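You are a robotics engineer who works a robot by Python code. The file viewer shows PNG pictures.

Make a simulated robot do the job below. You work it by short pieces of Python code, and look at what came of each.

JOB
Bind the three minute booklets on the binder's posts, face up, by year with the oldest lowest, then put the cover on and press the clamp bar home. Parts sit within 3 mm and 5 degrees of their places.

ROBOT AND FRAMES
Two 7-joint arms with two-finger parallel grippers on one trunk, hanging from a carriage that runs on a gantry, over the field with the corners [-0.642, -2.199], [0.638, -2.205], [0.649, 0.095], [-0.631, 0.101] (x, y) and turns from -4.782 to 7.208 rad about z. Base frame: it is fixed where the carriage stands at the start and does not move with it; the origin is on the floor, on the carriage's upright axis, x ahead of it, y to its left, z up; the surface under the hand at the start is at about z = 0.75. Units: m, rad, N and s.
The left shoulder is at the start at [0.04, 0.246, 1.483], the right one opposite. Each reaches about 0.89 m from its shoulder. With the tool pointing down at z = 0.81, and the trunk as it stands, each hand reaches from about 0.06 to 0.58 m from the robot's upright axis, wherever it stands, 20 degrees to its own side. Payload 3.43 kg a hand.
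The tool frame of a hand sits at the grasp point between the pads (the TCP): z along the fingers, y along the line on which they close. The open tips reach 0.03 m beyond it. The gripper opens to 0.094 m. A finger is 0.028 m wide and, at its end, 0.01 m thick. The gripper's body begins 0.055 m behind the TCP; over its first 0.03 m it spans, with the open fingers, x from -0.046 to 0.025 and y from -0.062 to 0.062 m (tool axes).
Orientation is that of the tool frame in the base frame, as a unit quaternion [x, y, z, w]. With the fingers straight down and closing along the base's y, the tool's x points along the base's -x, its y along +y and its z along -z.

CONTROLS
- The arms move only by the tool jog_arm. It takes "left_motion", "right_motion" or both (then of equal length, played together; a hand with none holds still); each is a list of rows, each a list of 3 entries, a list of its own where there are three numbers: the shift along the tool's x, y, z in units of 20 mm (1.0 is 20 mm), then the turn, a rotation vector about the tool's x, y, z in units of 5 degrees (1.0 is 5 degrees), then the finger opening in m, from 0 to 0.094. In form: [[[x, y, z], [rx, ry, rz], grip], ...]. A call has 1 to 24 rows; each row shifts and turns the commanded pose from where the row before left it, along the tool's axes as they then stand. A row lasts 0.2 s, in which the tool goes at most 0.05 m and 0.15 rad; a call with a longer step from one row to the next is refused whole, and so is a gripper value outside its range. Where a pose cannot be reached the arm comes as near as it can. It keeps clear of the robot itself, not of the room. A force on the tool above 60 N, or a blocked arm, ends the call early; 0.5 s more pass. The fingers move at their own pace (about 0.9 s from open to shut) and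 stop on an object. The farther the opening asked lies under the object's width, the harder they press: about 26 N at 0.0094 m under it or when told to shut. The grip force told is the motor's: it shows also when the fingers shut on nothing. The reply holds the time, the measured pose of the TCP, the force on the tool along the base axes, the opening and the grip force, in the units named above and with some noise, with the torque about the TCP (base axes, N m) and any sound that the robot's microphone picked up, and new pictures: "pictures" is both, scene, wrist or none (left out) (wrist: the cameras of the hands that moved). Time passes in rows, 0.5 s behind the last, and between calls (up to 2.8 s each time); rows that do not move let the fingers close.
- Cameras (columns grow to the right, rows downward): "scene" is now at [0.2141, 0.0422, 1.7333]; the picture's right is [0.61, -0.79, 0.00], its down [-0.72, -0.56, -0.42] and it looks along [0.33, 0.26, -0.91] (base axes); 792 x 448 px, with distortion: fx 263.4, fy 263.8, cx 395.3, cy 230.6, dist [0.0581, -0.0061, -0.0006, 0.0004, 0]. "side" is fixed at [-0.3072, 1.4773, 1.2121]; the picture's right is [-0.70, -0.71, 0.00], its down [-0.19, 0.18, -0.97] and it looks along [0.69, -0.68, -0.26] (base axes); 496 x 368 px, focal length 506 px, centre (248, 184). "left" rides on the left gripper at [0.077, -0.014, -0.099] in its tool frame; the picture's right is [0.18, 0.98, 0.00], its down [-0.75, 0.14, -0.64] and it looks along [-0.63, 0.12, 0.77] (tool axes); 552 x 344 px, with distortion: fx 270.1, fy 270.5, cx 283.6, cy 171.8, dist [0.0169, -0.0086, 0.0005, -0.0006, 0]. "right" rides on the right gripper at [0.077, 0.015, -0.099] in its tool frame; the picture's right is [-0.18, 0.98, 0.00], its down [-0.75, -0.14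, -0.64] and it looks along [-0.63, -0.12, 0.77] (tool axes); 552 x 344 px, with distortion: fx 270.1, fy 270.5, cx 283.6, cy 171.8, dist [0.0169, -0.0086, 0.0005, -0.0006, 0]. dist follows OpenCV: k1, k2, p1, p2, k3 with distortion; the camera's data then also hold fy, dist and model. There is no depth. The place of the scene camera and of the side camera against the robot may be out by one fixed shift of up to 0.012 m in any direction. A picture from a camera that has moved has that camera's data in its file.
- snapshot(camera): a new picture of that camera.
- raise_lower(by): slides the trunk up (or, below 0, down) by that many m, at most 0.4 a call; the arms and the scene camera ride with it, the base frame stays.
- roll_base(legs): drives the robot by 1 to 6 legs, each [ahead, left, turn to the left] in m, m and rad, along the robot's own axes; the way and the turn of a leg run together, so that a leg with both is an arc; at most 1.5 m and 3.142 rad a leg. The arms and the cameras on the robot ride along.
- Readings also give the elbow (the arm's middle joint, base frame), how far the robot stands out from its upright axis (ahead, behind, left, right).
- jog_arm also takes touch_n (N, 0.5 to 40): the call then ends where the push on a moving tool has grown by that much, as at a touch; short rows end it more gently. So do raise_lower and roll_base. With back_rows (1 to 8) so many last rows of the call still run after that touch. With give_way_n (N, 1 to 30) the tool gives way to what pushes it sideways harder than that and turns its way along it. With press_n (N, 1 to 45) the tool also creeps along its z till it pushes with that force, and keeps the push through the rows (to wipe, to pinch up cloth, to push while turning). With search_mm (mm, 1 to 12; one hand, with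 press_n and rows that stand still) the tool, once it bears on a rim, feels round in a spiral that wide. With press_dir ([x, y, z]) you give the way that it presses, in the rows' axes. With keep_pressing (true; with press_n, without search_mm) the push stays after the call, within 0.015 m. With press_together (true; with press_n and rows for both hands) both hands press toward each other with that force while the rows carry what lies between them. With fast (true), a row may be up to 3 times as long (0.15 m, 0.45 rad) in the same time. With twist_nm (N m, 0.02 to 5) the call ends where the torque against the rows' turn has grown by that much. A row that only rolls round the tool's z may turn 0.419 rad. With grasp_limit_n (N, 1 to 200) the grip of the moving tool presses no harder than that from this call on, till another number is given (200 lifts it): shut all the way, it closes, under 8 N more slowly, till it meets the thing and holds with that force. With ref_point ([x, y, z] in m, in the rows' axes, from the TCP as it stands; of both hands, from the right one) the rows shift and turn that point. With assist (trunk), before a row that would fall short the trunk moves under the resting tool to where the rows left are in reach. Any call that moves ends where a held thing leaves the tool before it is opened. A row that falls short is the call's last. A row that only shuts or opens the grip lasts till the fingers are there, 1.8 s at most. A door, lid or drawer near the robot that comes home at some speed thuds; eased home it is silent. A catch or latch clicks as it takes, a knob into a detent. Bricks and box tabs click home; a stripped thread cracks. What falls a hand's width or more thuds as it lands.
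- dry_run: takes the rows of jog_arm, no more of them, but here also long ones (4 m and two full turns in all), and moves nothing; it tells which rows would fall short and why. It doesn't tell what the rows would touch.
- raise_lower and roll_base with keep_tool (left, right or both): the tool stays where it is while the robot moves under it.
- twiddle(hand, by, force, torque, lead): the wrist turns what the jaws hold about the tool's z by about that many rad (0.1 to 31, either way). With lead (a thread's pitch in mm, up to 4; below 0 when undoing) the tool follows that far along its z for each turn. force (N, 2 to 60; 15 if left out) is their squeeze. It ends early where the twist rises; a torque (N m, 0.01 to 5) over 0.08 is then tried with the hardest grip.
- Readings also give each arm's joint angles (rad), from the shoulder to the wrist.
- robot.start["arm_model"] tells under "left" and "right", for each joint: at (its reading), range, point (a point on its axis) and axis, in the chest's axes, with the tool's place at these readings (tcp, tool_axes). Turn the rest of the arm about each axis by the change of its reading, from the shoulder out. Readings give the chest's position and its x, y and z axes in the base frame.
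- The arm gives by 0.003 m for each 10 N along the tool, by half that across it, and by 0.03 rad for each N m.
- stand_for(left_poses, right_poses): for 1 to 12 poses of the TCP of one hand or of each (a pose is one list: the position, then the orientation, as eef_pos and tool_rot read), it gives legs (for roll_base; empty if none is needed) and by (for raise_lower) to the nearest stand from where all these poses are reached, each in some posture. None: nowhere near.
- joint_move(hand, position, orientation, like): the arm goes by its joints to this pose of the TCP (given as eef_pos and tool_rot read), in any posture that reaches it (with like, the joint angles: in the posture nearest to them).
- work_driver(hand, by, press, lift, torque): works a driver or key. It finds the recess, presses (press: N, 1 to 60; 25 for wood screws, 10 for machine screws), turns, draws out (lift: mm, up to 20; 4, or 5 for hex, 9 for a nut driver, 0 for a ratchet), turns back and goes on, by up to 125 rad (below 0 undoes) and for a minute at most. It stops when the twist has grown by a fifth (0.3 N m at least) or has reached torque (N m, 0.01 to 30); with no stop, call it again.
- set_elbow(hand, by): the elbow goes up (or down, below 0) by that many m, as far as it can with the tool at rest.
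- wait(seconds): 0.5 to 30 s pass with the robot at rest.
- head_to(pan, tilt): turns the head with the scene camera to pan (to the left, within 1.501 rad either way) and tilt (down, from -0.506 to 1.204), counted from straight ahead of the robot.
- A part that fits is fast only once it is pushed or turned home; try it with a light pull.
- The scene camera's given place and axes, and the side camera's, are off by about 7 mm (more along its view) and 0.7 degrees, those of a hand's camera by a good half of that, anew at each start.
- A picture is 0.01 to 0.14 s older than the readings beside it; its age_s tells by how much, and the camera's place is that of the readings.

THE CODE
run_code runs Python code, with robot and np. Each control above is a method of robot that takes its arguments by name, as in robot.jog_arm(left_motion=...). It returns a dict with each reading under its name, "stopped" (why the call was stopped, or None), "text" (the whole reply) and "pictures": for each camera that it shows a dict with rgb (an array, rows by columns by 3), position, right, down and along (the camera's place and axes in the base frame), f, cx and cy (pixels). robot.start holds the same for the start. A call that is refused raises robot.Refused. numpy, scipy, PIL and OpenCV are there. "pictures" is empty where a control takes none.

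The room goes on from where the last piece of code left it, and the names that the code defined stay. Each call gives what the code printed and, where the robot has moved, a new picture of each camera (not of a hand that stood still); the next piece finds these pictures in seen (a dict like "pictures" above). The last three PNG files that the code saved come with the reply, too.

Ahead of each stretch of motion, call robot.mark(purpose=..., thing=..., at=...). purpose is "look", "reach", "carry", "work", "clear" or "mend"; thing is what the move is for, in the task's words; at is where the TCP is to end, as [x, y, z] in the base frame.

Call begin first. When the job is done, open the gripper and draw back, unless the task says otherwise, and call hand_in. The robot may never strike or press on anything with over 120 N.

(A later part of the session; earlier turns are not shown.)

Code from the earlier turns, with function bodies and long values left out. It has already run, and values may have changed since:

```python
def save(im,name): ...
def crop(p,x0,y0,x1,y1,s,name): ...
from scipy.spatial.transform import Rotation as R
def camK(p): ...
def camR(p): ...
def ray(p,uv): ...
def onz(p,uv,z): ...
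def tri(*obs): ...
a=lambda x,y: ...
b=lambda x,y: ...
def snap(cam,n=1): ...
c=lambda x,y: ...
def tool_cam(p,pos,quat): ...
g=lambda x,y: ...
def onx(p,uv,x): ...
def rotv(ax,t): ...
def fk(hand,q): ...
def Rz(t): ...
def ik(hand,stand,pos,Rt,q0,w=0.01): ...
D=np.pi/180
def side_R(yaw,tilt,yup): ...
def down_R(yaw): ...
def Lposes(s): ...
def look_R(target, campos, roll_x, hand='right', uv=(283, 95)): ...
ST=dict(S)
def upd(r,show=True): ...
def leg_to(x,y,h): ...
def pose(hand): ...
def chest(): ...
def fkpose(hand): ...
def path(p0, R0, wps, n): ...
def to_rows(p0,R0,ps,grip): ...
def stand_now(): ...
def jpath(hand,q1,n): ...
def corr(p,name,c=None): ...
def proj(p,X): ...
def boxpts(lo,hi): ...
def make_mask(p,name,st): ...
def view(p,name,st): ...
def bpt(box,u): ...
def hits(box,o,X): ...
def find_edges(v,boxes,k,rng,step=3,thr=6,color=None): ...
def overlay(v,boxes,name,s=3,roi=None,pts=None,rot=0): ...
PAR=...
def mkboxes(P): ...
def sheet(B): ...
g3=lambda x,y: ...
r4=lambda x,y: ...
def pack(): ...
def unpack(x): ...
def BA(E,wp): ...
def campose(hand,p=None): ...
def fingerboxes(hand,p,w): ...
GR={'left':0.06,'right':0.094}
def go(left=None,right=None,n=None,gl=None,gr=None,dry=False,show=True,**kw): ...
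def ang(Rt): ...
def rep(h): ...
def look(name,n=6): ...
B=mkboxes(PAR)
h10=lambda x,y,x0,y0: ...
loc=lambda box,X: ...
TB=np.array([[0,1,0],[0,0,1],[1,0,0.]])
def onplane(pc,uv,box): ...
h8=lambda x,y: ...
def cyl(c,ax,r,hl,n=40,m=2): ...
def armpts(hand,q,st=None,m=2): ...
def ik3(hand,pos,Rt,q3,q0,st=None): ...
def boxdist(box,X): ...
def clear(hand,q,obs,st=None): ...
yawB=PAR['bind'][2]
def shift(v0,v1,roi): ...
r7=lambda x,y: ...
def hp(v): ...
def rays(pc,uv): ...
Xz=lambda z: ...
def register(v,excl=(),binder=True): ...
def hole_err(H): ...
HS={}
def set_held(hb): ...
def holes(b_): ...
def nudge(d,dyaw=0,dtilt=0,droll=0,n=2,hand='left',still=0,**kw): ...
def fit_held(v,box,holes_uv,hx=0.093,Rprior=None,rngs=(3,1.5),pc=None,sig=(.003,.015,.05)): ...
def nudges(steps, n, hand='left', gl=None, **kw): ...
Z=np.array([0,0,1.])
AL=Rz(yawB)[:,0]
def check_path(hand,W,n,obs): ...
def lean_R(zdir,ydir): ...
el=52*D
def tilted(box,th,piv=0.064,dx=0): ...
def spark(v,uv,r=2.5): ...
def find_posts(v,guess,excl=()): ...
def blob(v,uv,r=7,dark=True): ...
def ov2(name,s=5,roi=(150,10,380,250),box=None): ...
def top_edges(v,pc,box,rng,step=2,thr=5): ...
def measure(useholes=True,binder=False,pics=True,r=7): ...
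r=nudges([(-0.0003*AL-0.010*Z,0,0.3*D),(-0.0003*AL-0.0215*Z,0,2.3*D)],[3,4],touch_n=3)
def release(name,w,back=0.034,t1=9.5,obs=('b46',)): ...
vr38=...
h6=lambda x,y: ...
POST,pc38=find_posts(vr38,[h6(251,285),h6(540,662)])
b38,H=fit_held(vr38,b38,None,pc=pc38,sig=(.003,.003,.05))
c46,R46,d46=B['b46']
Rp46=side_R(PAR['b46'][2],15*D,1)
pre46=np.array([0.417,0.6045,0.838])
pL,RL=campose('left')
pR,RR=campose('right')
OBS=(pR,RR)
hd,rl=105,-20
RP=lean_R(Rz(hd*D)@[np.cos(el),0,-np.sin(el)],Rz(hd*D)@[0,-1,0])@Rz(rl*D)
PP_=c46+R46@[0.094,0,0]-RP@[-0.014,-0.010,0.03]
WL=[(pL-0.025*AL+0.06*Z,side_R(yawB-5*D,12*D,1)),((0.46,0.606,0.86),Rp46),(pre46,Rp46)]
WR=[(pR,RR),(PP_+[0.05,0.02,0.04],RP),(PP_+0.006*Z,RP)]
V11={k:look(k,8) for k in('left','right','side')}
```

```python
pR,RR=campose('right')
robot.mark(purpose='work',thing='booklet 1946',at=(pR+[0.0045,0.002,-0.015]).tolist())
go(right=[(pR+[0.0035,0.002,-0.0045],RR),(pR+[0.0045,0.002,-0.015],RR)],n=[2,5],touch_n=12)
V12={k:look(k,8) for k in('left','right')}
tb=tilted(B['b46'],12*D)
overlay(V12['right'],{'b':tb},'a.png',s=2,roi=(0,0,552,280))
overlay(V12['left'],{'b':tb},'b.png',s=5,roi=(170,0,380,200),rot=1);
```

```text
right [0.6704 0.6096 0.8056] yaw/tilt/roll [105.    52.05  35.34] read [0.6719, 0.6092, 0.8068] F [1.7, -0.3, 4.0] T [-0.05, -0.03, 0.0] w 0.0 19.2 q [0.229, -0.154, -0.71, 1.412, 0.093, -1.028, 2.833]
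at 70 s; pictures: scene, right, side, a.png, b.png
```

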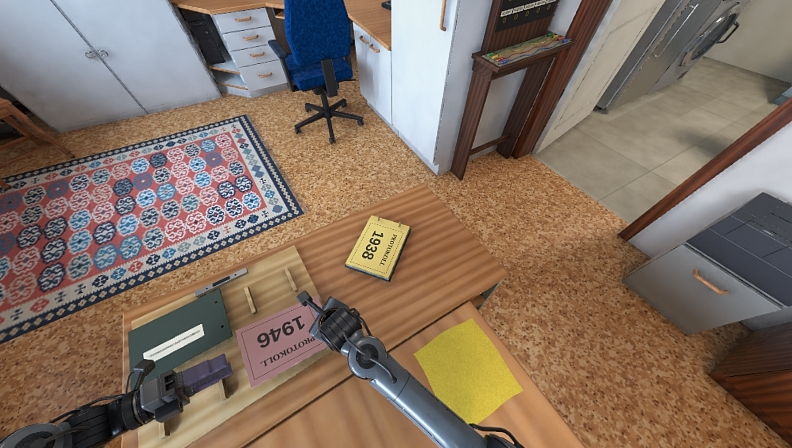

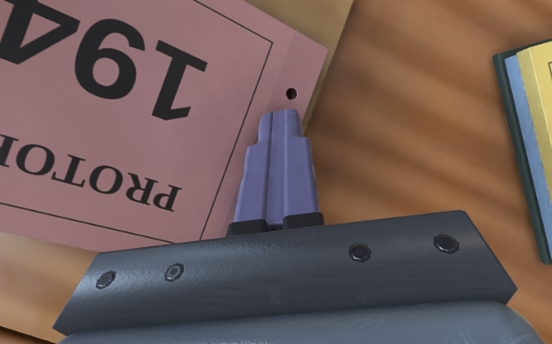

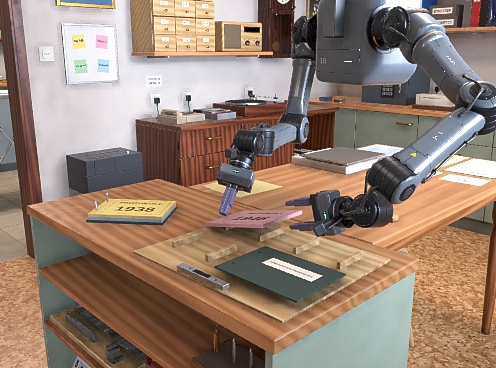

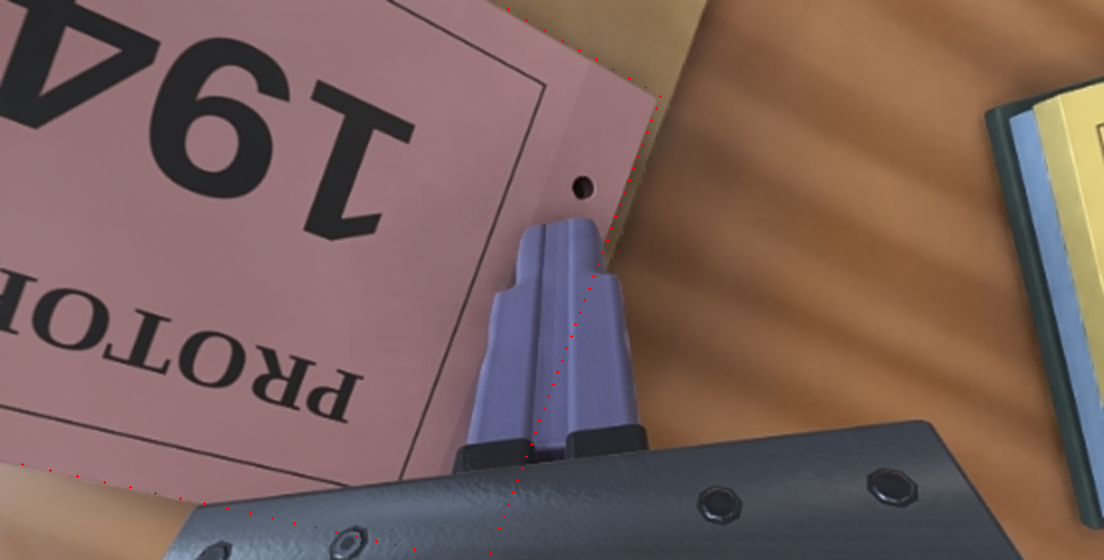

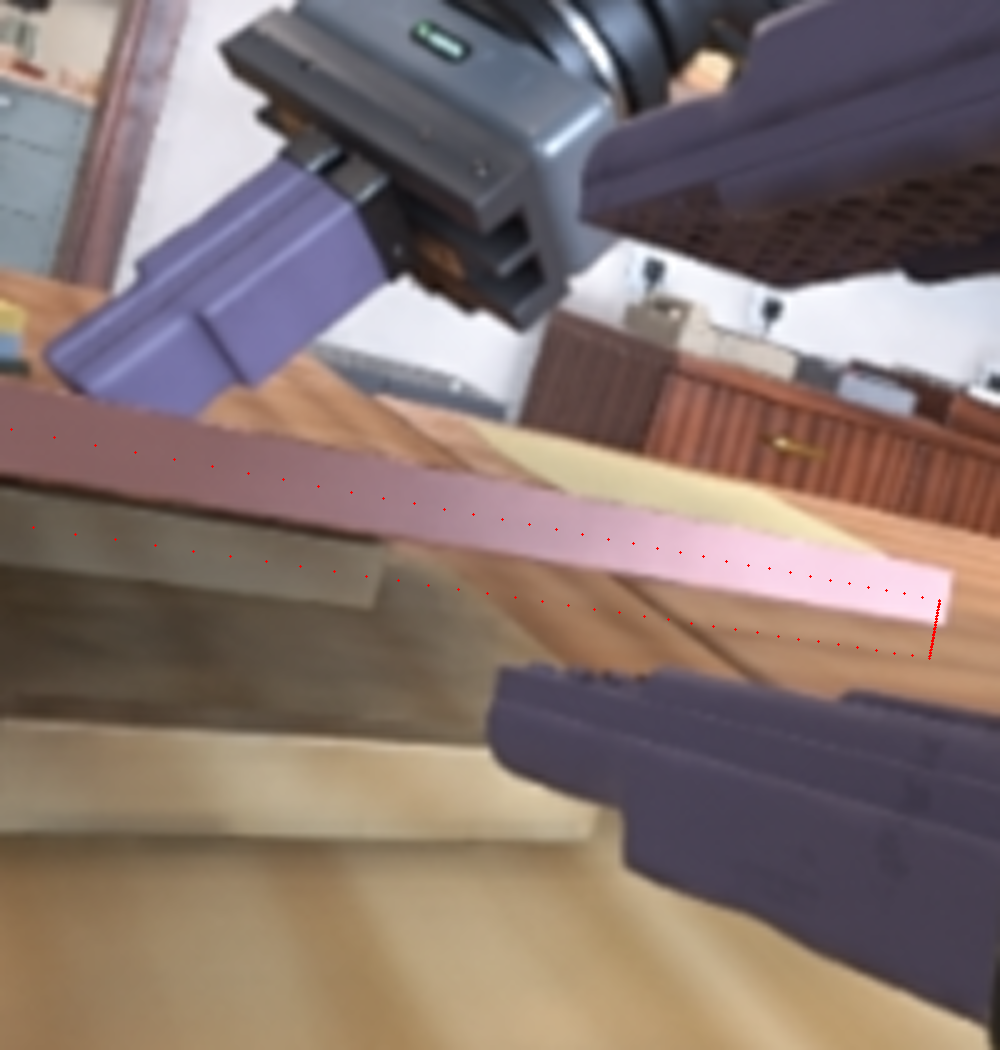

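```python
robot.mark(purpose='reach',thing='booklet 1946',at=[0.469,0.606,0.8195])
go(left=[((0.469,0.606,0.8198),side_R(PAR['b46'][2],15.3*D,1))],n=[5])
if not ST['stopped']:
    r=upd(robot.jog_arm(left_motion=[[[0,0,0],[0,0,0],0.0]]*2),False);GR['left']=0;rep('left');rep('right')
    vl=look('left');overlay(vl,{},'c.png',s=4,roi=(170,0,380,200),rot=1)
if 0.006<ST['left_width']<0.011:
    pL,RL=campose('left');pR,RR=campose('right')
    robot.mark(purpose='carry',thing='booklet 1946',at=[0.834,0.679,0.803])
    Rmid=RR@R.from_rotvec(R.from_matrix(RR.T@OBS[1]).as_rotvec()*0.15).as_matrix();Rmid2=RR@R.from_rotvec(R.from_matrix(RR.T@OBS[1]).as_rotvec()*0.4).as_matrix()
    Rh=side_R(38.3*D,5*D,1);ph=np.array([0.833,0.679,0.834])
    WL=[(pL+0.004*Z,RL),((0.48,0.606,0.85),side_R(3*D,9*D,1)),(ph-0.015*AL+0.010*Z,Rh),(ph,Rh)]
    WR=[(pR+[0.06,0.005,0.06],Rmid),((0.85,0.64,0.885),Rmid2),OBS,OBS]
    go(left=WL,right=WR,n=[3,3,9,2],gr=[0,0]+[0.094]*15)
    pL,RL=campose('left');HS['box']=(pL+RL@[0.002,0.002,0.111],RL@TB,(.21,.148,.009))
    e,dy=measure()
```

```text
left [0.4695 0.606  0.8191] yaw/tilt/roll [ 1.77 15.21  0.25] read [0.4695, 0.6054, 0.8184] F [-0.5, 0.6, 0.6] T [0.0, -0.04, 0.0] w 0.0449 0.0 q [0.099, 0.934, -0.431, 1.337, -0.873, 0.74, -1.36]
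left [0.4699 0.6064 0.8191] yaw/tilt/roll [ 1.78 15.15  0.26] read [0.4698, 0.6058, 0.8183] F [1.2, -0.1, -1.2] T [-0.02, -0.03, 0.03] w 0.0132 25.9 q [0.101, 0.934, -0.433, 1.335, -0.871, 0.742, -1.36]
right [0.6703 0.6096 0.8052] yaw/tilt/roll [105.02  52.07  35.33] read [0.6718, 0.6092, 0.8064] F [-0.3, 0.4, 3.3] T [0.02, -0.07, 0.01] w 0.0 18.8 q [0.229, -0.155, -0.71, 1.41, 0.093, -1.025, 2.833]
at 73 s; pictures: scene, left, side, c.png
```

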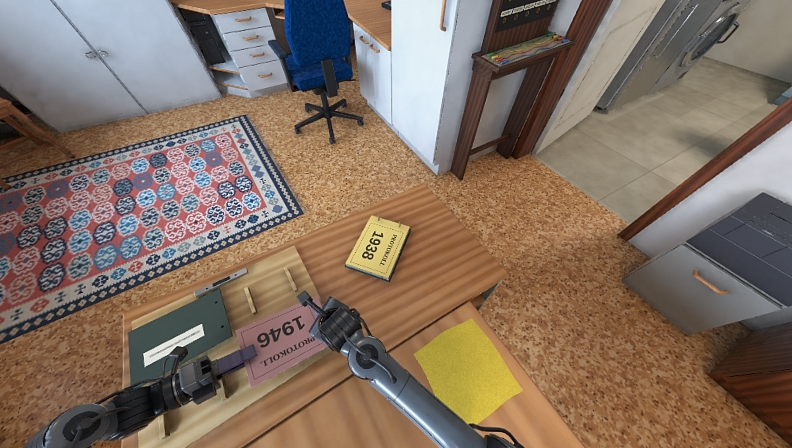

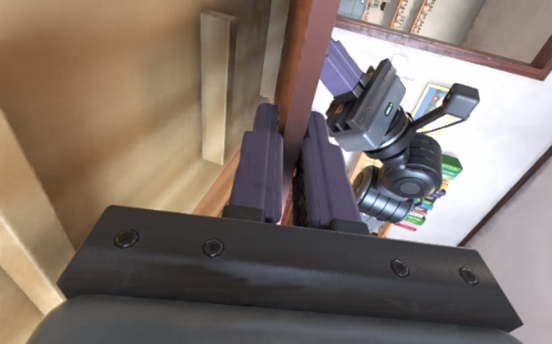

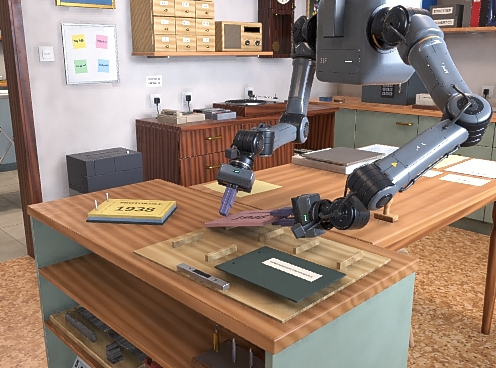

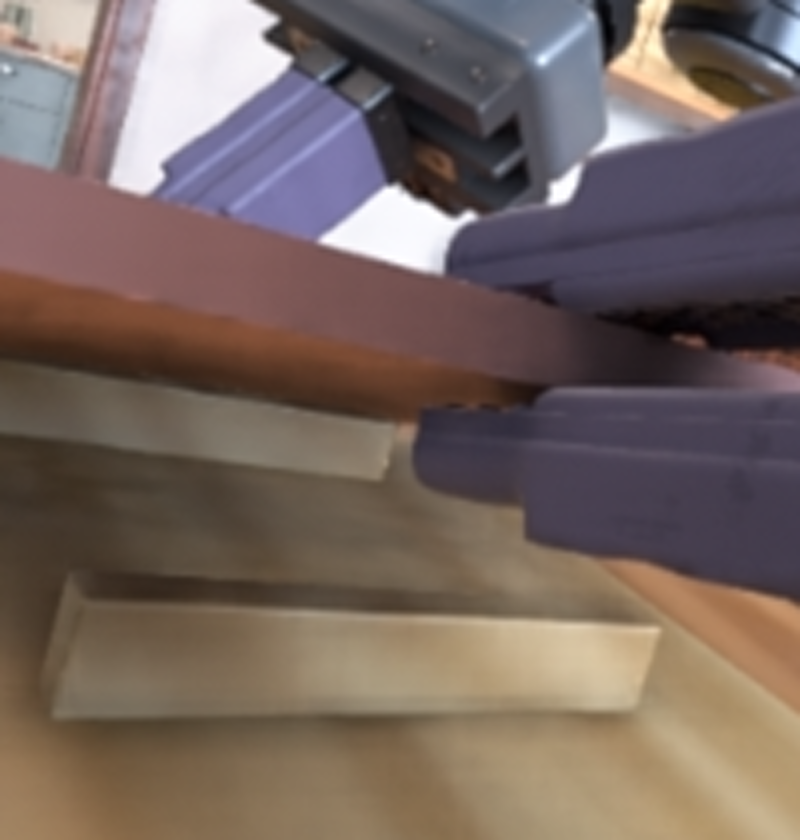

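```python
pL,RL=campose('left');pn=pL-0.006*RL[:,2]
robot.mark(purpose='mend',thing='booklet 1946',at=pn.tolist())
go(left=[(pL,RL),(pn,RL),(pn,RL)],n=[3,1,3],gl=[0.03]*5+[0.0]*2)
vl=look('left');overlay(vl,{},'c.png',s=4,roi=(170,0,380,200),rot=1);rep('right')
```

```text
left [0.4643 0.6059 0.8205] yaw/tilt/roll [ 1.81 14.87  0.18] read [0.464, 0.604, 0.8216] F [0.2, 0.7, 0.3] T [-0.07, -0.18, 0.01] w 0.0088 25.7 q [0.094, 0.942, -0.429, 1.332, -0.873, 0.759, -1.361]
{'left_mean force': [0.13, -0.1, 0.48], 'right_mean force': [1.77, -0.07, 3.58]}
right [0.6704 0.6095 0.8052] yaw/tilt/roll [105.01  52.1   35.3 ] read [0.6718, 0.6091, 0.8064] F [1.3, -0.7, 4.1] T [0.03, -0.03, 0.0] w 0.0 18.8 q [0.229, -0.154, -0.71, 1.41, 0.093, -1.026, 2.833]
at 76 s; pictures: scene, left, side, c.png
```

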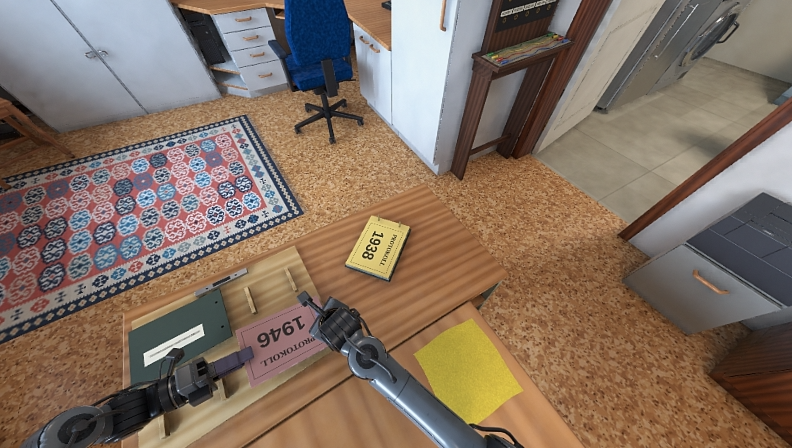

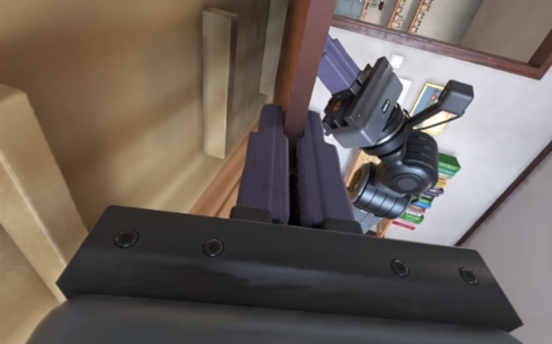

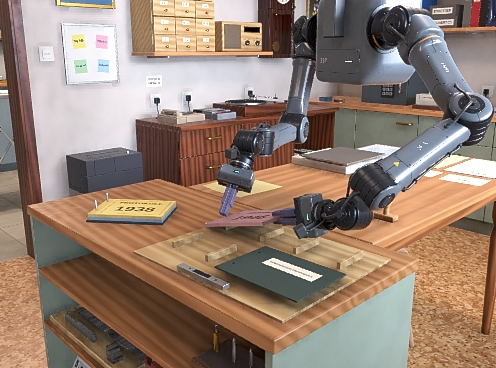

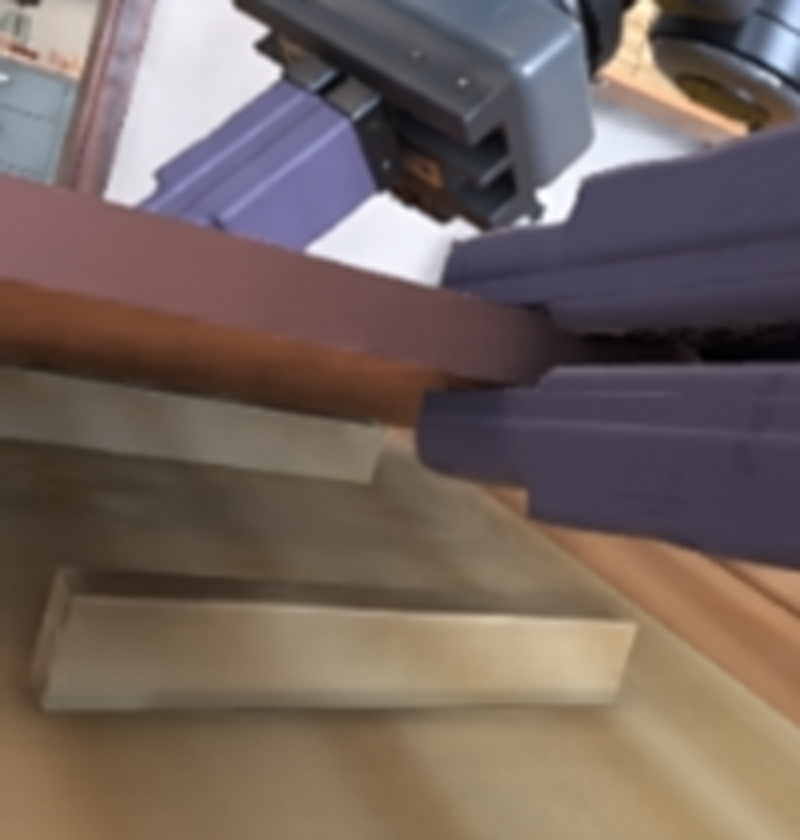

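```python
pL,RL=campose('left');pR,RR=campose('right')
robot.mark(purpose='carry',thing='booklet 1946',at=[0.834,0.679,0.803])
Rmid=RR@R.from_rotvec(R.from_matrix(RR.T@OBS[1]).as_rotvec()*0.15).as_matrix();Rmid2=RR@R.from_rotvec(R.from_matrix(RR.T@OBS[1]).as_rotvec()*0.4).as_matrix()
Rh=side_R(38.5*D,5*D,1);ph=np.array([0.833,0.679,0.834])
WL=[(pL+0.004*Z,RL),((0.48,0.606,0.85),side_R(3*D,9*D,1)),(ph-0.015*AL+0.010*Z,Rh),(ph,Rh)]
WR=[(pR+[0.05,0.005,0.065],Rmid),((0.85,0.64,0.885),Rmid2),OBS,OBS]
r=go(left=WL,right=WR,n=[3,3,9,2],gr=[0,0]+[0.094]*15)
if r is not None:
    pL,RL=campose('left');HS['box']=(pL+RL@[0.002,0.002,0.111],RL@TB,(.21,.148,.009))
    e,dy=measure()
```

```text
left [0.8338 0.6794 0.8319] yaw/tilt/roll [38.61  5.33  0.19] read [0.8352, 0.6796, 0.8315] F [0.4, 0.5, -1.6] T [-0.15, 0.2, 0.02] w 0.0087 25.8 q [0.26, 0.04, -0.476, 1.182, -0.113, 0.098, -1.442]
right [1.0108 0.7066 0.8852] yaw/tilt/roll [100.67  30.86  58.89] read [1.0109, 0.7065, 0.8853] F [-0.4, -0.9, -0.2] T [-0.03, -0.01, -0.02] w 0.0943 0.1 q [0.504, -0.169, 0.375, 1.187, -0.63, -0.784, 2.801]
 reg 3484 0 [ 0.0005 -0.0004 -0.0004  0.0013 -0.0023  0.0003] 0.68
 blobs [6.78, 7.89]
 fit: n 328 med 0.07 bias 0.08 holes res [ 0.23  0.03  0.07 -0.1 ] ang [38.66  5.53  0.16]
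 mid-hole to post (mm) [-2.46 -1.68] along/across [-2.97  0.23] dyaw -0.03 top z [0.8148 0.8146]
at 81 s; pictures: scene, right, left, side, a.png, b.png
```

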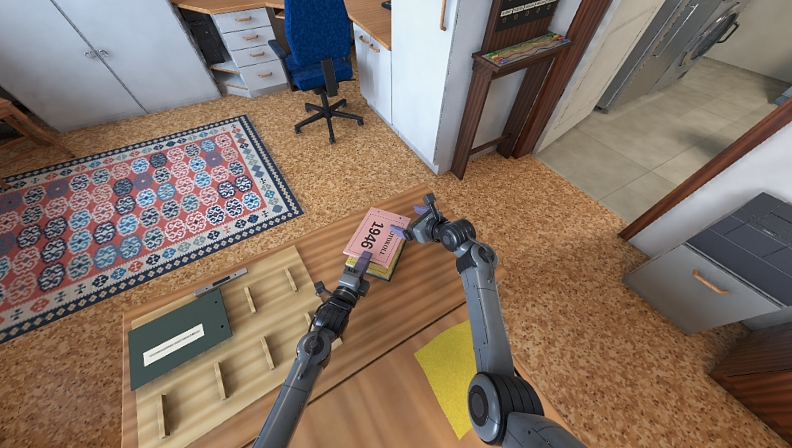

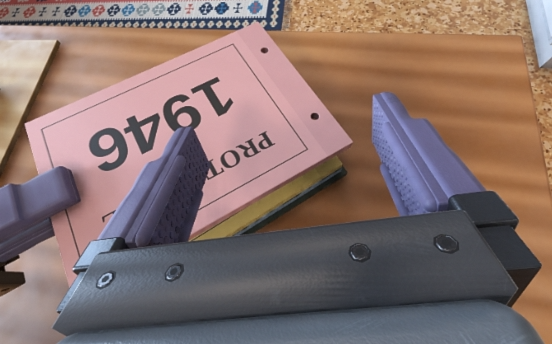

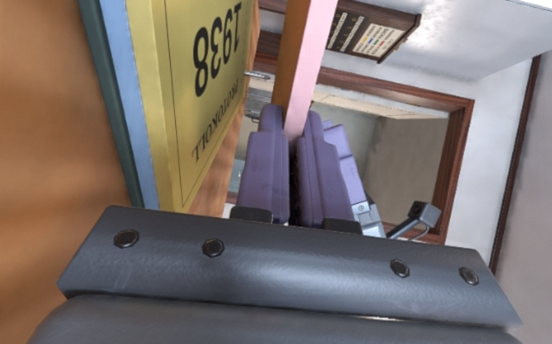

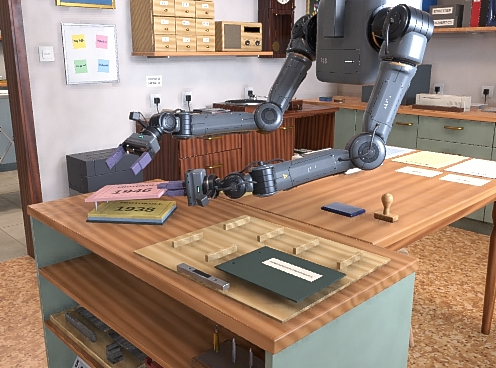

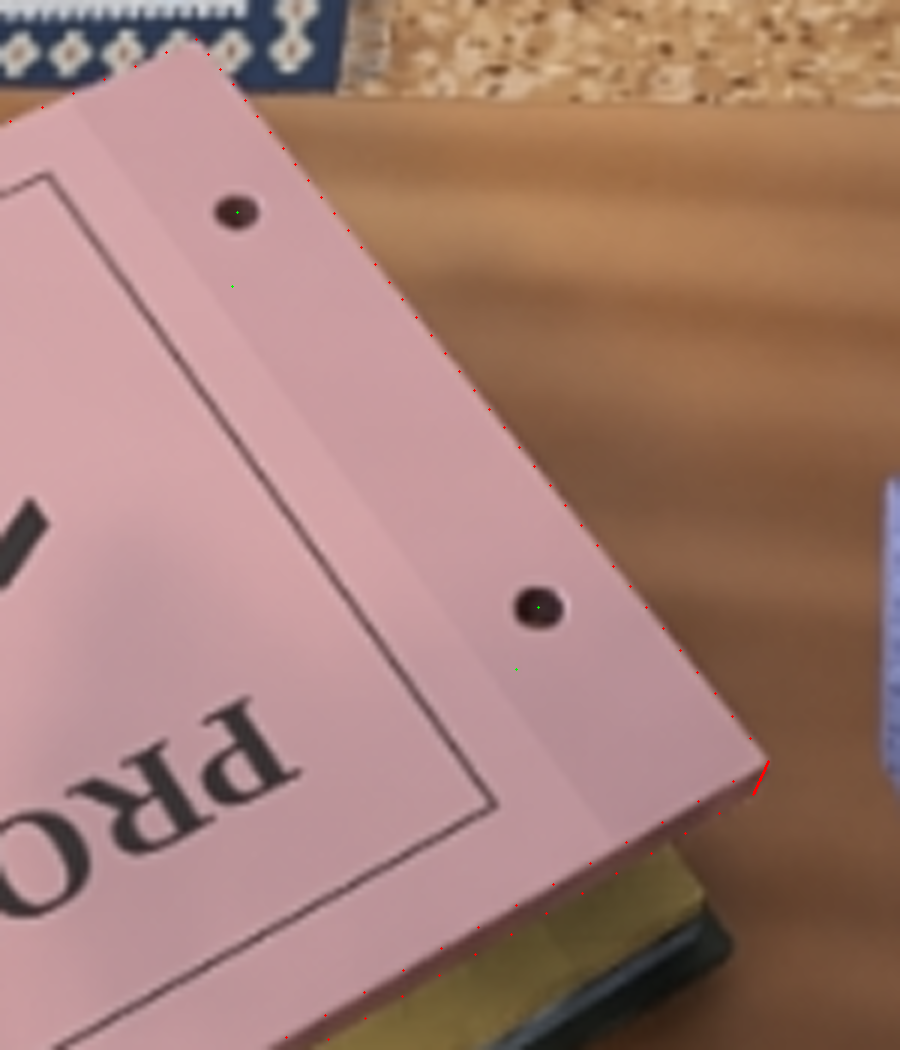

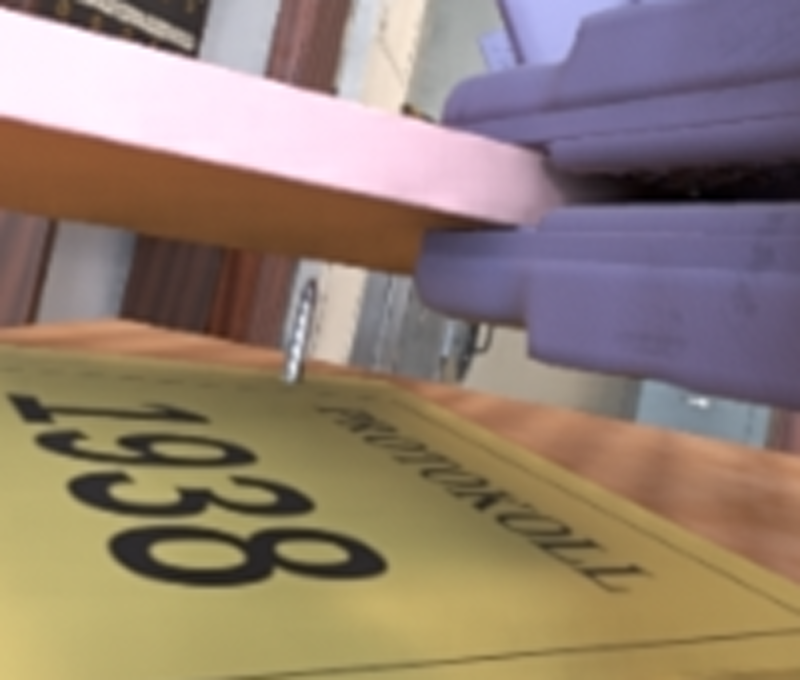

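```python
nudges([(e*0.85-0.0028*Z,0,0)],[2])
e,dy=measure()
if np.linalg.norm(e)<0.0012:
    nudges([(e*0.7-0.001*Z,0,0),(e*0.7-0.012*Z,0,0)],[1,5],touch_n=2.5)
    e,dy=measure(useholes=False)
```

```text
left [0.8301 0.6767 0.8293] yaw/tilt/roll [38.56  5.21  0.23] read [0.8313, 0.6758, 0.8297] F [0.0, 0.2, -1.5] T [-0.12, 0.18, -0.01] w 0.0087 26.1 q [0.251, 0.044, -0.476, 1.187, -0.113, 0.101, -1.442]
 reg 3520 0 [ 0.0005 -0.0004 -0.0003  0.0013 -0.0022  0.0003] 0.65
 blobs [6.78, 7.81]
 fit: n 324 med 0.06 bias 0.07 holes res [ 0.09  0.03  0.02 -0.15] ang [38.61  5.5   0.09]
 mid-hole to post (mm) [0.33 0.66] along/across [0.67 0.3 ] dyaw 0.02 top z [0.8123 0.8122]
left [0.8307 0.6785 0.8178] yaw/tilt/roll [38.47  5.21  0.22] read [0.8323, 0.6778, 0.8155] F [-0.3, 0.0, -2.1] T [-0.15, 0.17, -0.01] w 0.0087 26.0 q [0.264, 0.038, -0.482, 1.133, -0.11, 0.141, -1.445]
 reg 3545 0 [ 0.0005 -0.0004 -0.0004  0.0013 -0.0022  0.0003] 0.66
 fit: n 303 med 0.05 bias 0.07 holes res [-0.02 -0.01 -0.    0.01] ang [38.53  5.46 -0.03]
 mid-hole to post (mm) [ 0.38 -0.25] along/across [ 0.14 -0.43] dyaw 0.08 top z [0.8007 0.8007]
at 83 s; pictures: scene, left, side, a.png, b.png
```

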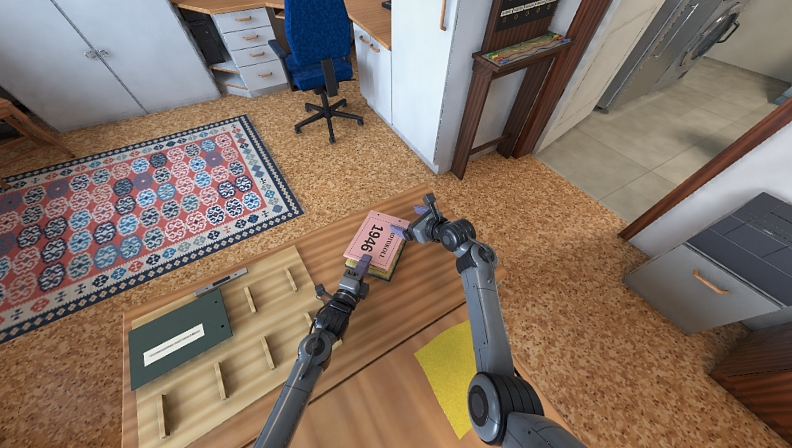

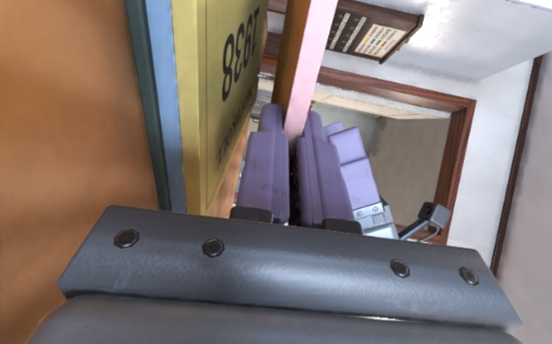

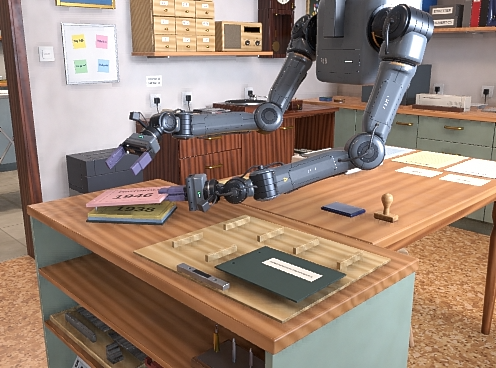

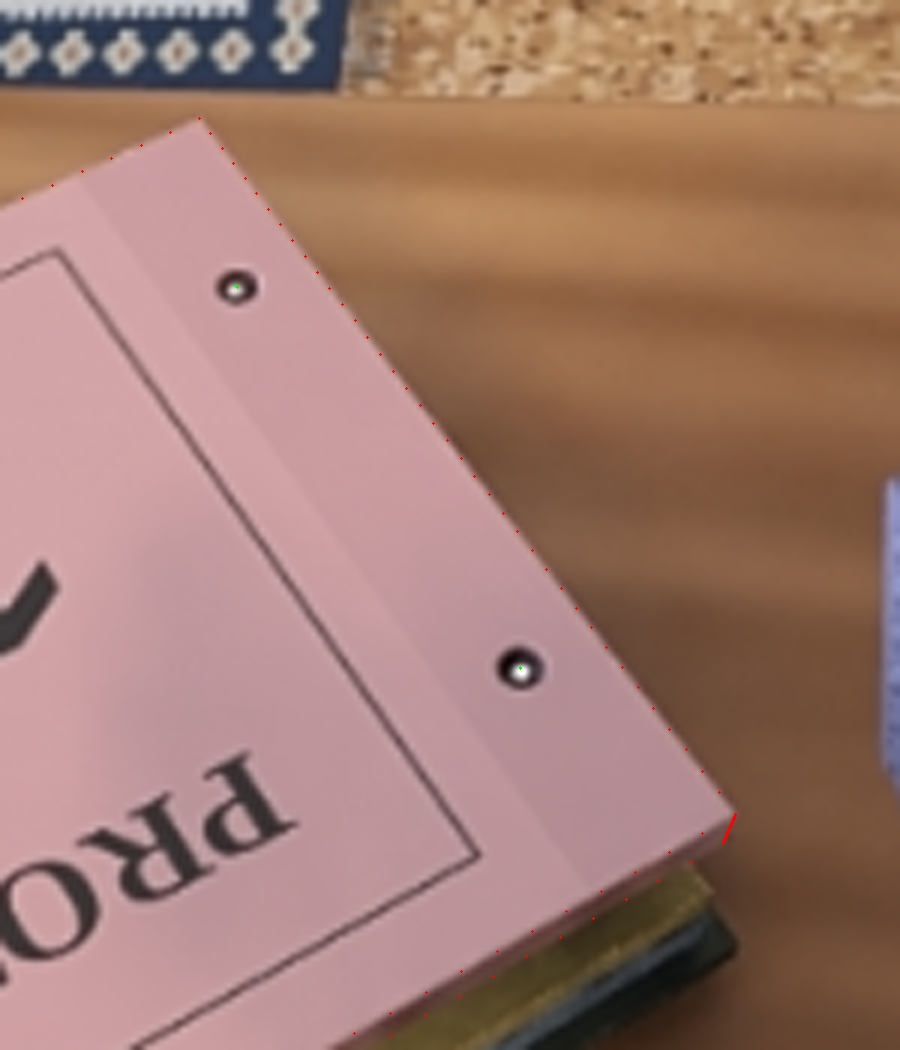

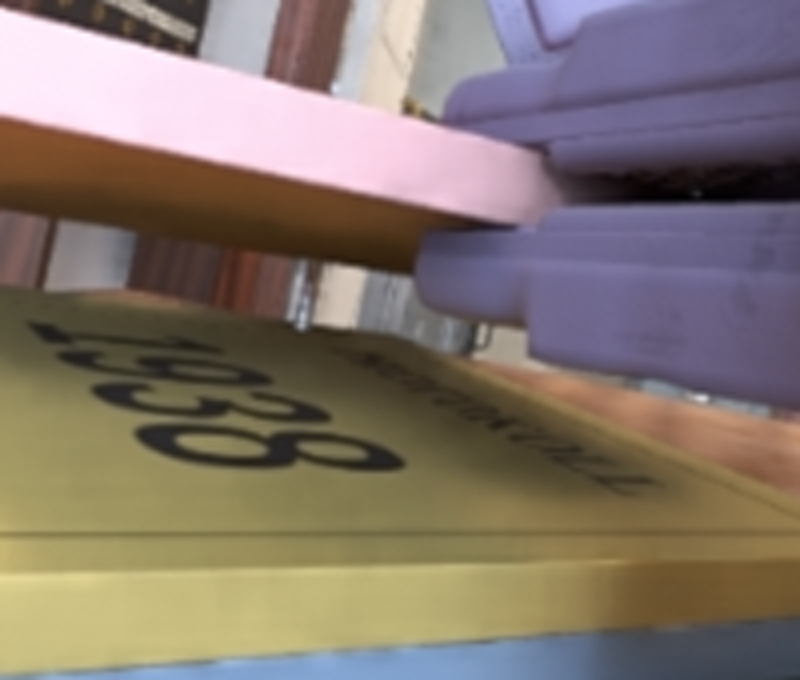

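```python
BAT=[]
for k in('b31','b38','b46','cov'):
    for s_ in(-1,1):
        c_,Rm,_=B[k];B['bat%s%d'%(k,s_)]=(np.r_[(c_+Rm@[0.06*s_,0,0])[:2],0.7704],Rm,(0.009,0.096,0.017));BAT.append('bat%s%d'%(k,s_))
r=nudges([(-0.0165*Z,0,0.9*D)],[5],touch_n=3)
e,dy=measure(useholes=False,pics=False);print(clear('left',ST['left_joint angles'],BAT))
if not r['stopped']:
    vr46=release('booklet 1946',0.033,t1=8.5,obs=BAT)
```

```text
left [0.8304 0.6778 0.8049] yaw/tilt/roll [38.61  6.16  0.14] read [0.8315, 0.6759, 0.8033] F [0.6, 0.9, -2.2] T [-0.08, 0.08, 0.03] w 0.0087 26.2 q [0.274, 0.031, -0.487, 1.089, -0.106, 0.159, -1.447]
 reg 3561 0 [ 0.0006 -0.0004 -0.0003  0.0013 -0.0022  0.0003] 0.65
 fit: n 282 med 0.04 bias 0.07 holes res [-0.02 -0.03  0.    0.01] ang [38.56  6.3  -0.11]
 mid-hole to post (mm) [0.52 0.19] along/across [ 0.52 -0.18] dyaw 0.04 top z [0.7847 0.7849]
{'j7': (65, 31), 'j6': (29, 34), 'j5': (34, 42), 'fore': (99, 73), 'body': (87, 14)}
{'j7': (46, 32), 'j6': (29, 35), 'j5': (35, 43), 'fore': (99, 73), 'body': (60, 15)}
left [0.8055 0.6578 0.8054] yaw/tilt/roll [38.56  8.38 -0.07] read [0.8043, 0.6569, 0.8052] F [-0.3, -0.2, -0.2] T [-0.01, -0.01, -0.01] w 0.0331 0.1 q [0.171, 0.08, -0.454, 1.253, -0.136, 0.068, -1.449]
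at 89 s; pictures: scene, left, side, a.png, b.png
```

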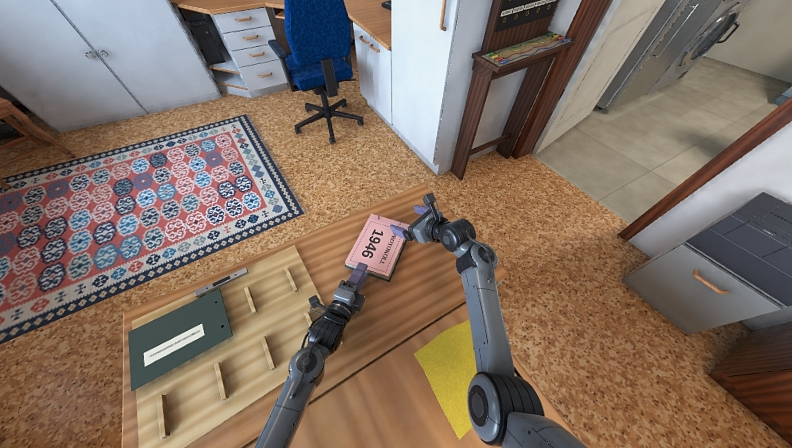

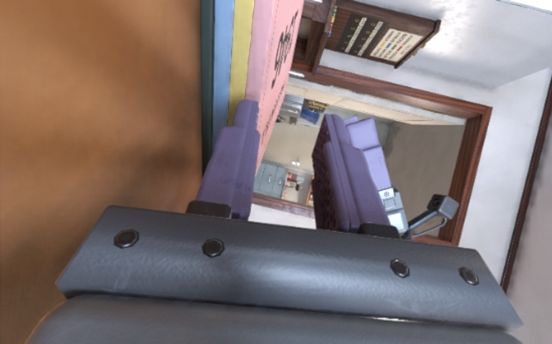

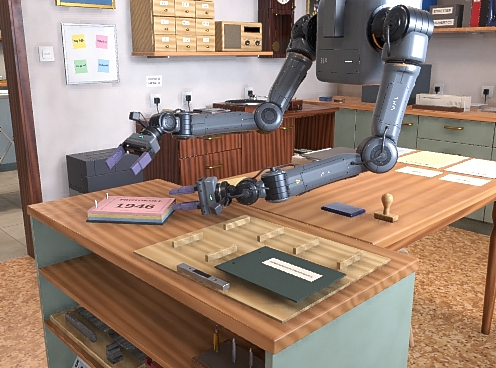

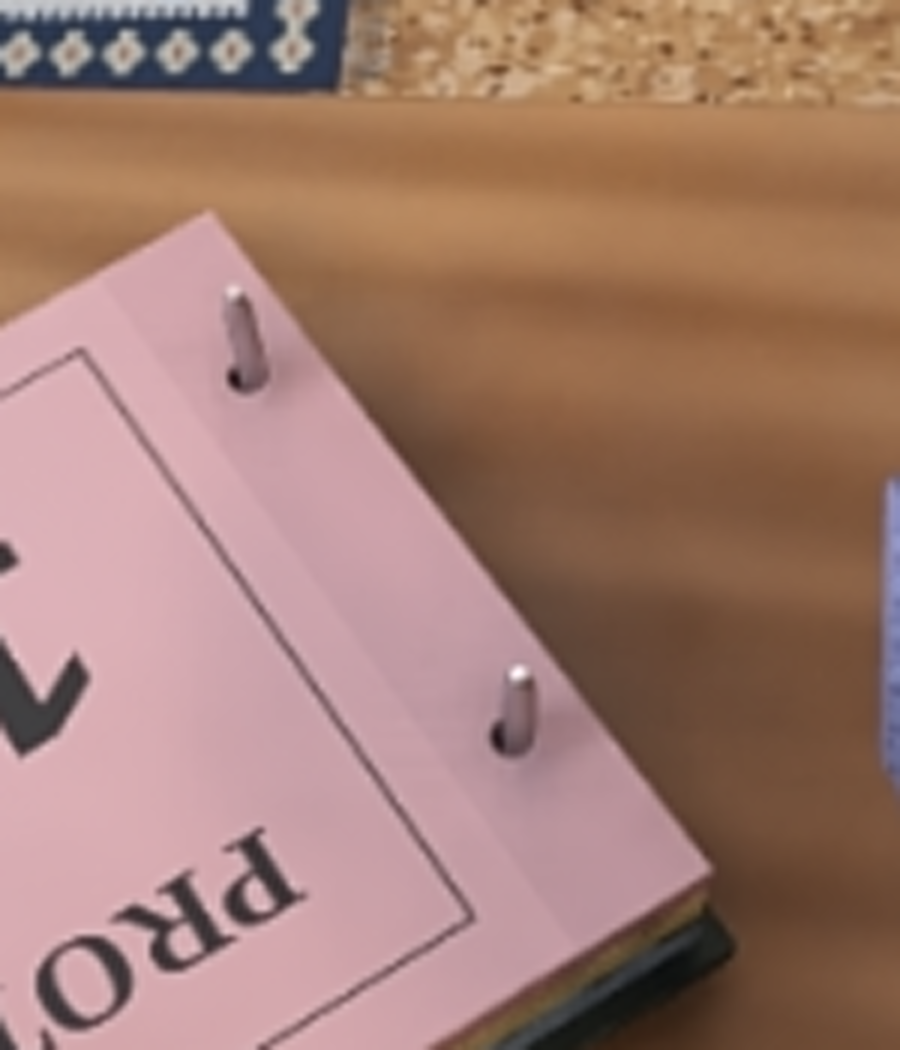

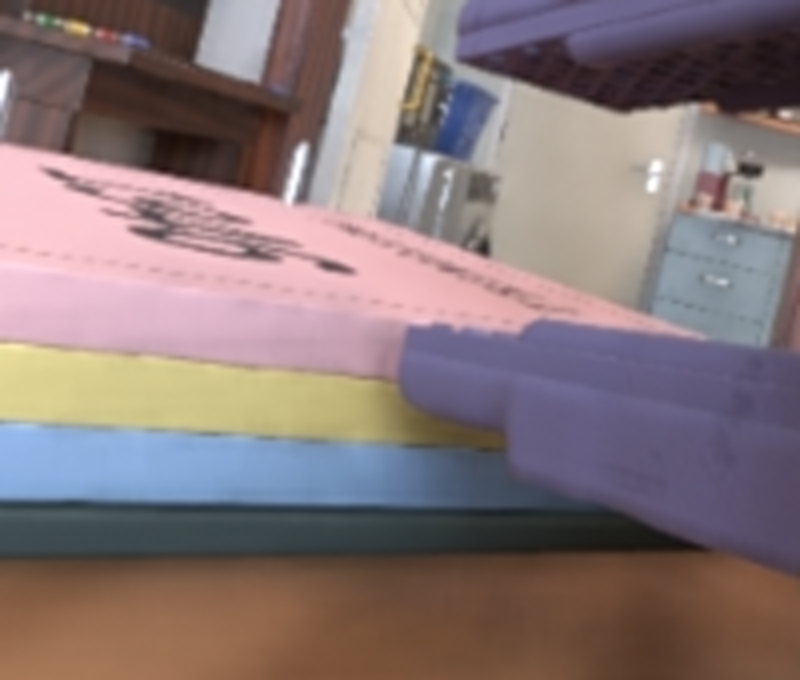

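```python
POST,pc46=find_posts(vr46,[h6(234,291),h6(519,673)])
b46=(POST.mean(0)*[1,1,0]+[0,0,0.7813]-0.094*AL,Rz(yawB),(.21,.148,.009));b46,H=fit_held(vr46,b46,None,pc=pc46,sig=(.003,.003,.05));print(H)
STAND_B=list(ST['robot x, y, heading']);STAND_C=(0.15,0.083,52*D)
def carry_over(p,Rt,frm,to):
    Ra=Rz(frm[2]);Rb=Rz(to[2]);return np.array([to[0],to[1],0])+Rb@Ra.T@(np.array(p)-[frm[0],frm[1],0]),Rb@Ra.T@Rt
yc=PAR['cov'][2];Rcv=side_R(yc,7*D,1)
T=carry_over((0.165,0.764,0.845),Rcv,STAND_C,STAND_B);pL,RL=campose('left')
WL=[(pL-0.03*AL+0.04*Z,RL),T];print(T[0],check_path('left',WL,[2,9],BAT+['cov','bar']))
robot.mark(purpose='reach',thing='cover',at=[0.224,0.766,0.802])
r=go(left=WL,n=[2,9],gl=0.06)
if r is not None and not r['stopped']:
    r=upd(robot.roll_base(legs=[leg_to(*STAND_C)]),False);print(r['stopped'],ST['robot x, y, heading']);rep('left')
    v=look('left');overlay(v,{k:B[k] for k in('cov','tray')},'a.png',s=4,roi=(100,0,380,220),rot=1)
```

```text
reg 3547 0 [ 0.0006 -0.0003 -0.0004  0.0012 -0.0022  0.0003] 0.66
posts [0.9664 0.8377 1.0163 0.7751] 0.08 yaw 38.612548867984856
 fit: n 277 med 0.04 bias 0.07 holes res [-0.03 -0.03 -0.01 -0.  ] ang [38.81  0.   -0.12]
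[[0.9652 0.8373 0.7812]
 [1.0154 0.775  0.7814]]
[0.4143 0.7352 0.845 ] {'j7': (50, 57), 'j6': (49, 62), 'j5': (72, 64), 'fore': (112, 87), 'body': (32, 38)}
left [0.413  0.7344 0.8456] yaw/tilt/roll [20.62  7.3   0.02] read [0.4141, 0.7342, 0.8444] F [0.1, 0.5, 0.3] T [-0.02, 0.0, 0.03] w 0.0599 0.0 q [0.278, 0.859, -0.393, 1.0, -0.742, 0.859, -1.232]
None [0.1522, 0.0839, 0.902]
left [0.1581 0.765  0.8468] yaw/tilt/roll [2.52 7.37 0.01] read [0.1585, 0.7621, 0.8461] F [-0.8, -0.5, -0.4] T [-0.02, 0.04, -0.03] w 0.0599 0.1 q [0.278, 0.859, -0.393, 1.0, -0.742, 0.859, -1.232]
at 94 s; pictures: scene, right, left, side, a.png
```

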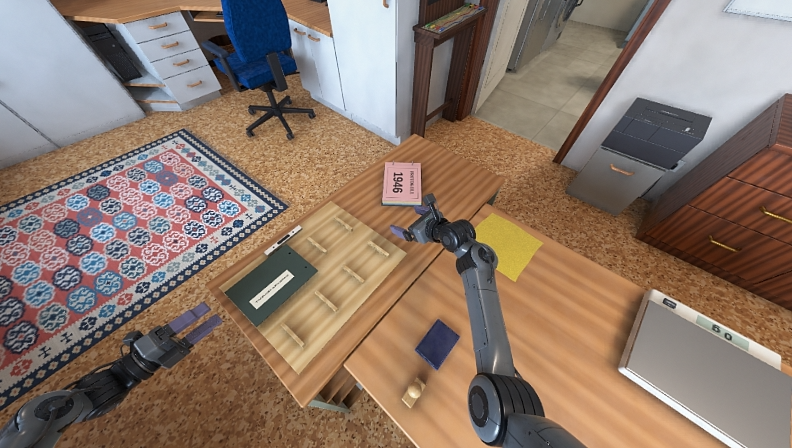

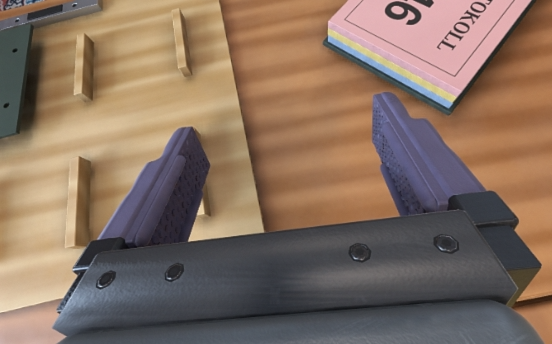

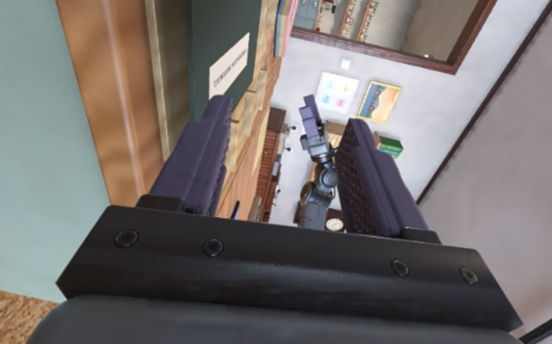

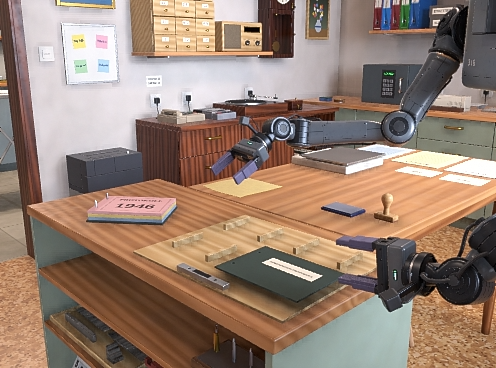

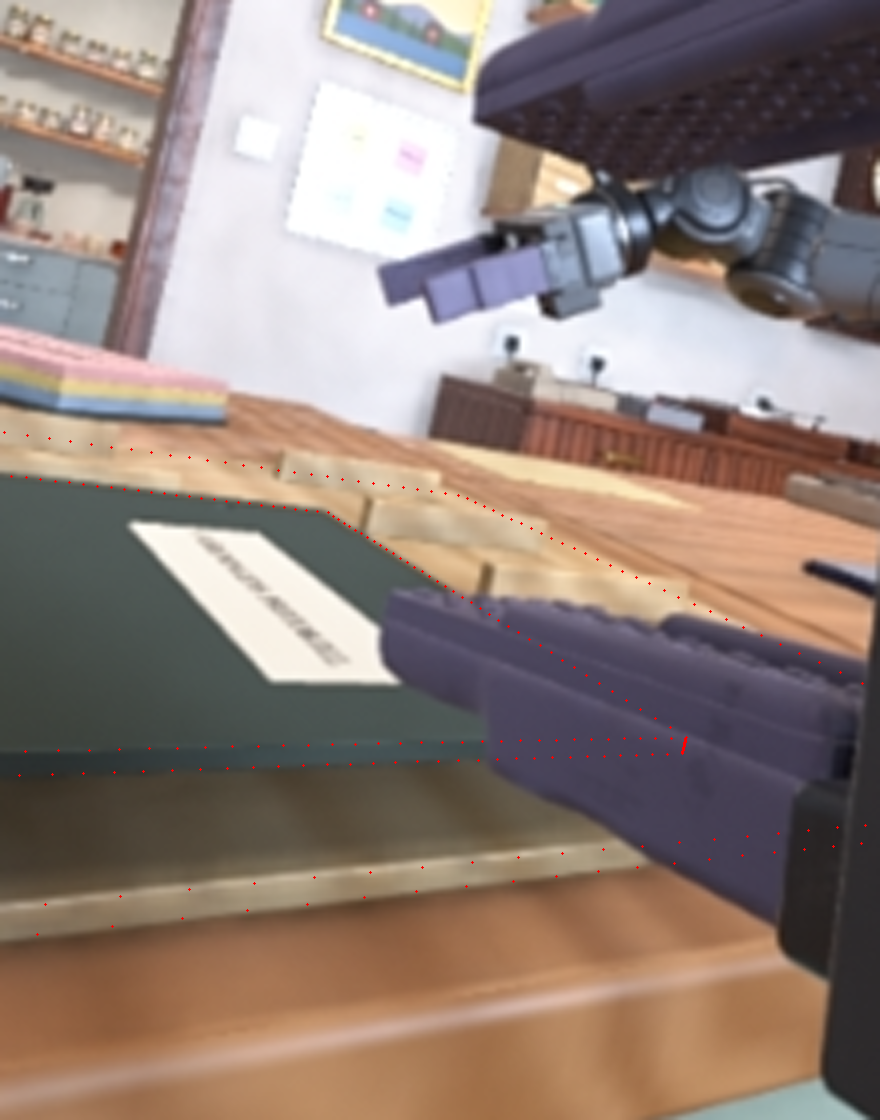

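```python
V13={k:look(k,8) for k in('left','right')}
go(left=[((0.18,0.7645,0.808),Rcv),((0.194,0.765,0.8015),Rcv)],n=[3,2])
v=look('left');overlay(v,{k:B[k] for k in('cov','tray')},'a.png',s=5,roi=(170,0,330,220),rot=1);
```

```text
left [0.194  0.7622 0.8006] yaw/tilt/roll [ 1.85  7.14 -0.  ] read [0.1947, 0.7624, 0.8006] F [-0.3, 0.0, 0.0] T [-0.01, -0.01, 0.06] w 0.0599 0.0 q [0.461, 0.745, -0.632, 0.747, -0.688, 0.958, -1.288]
at 96 s; pictures: scene, left, side, a.png
```

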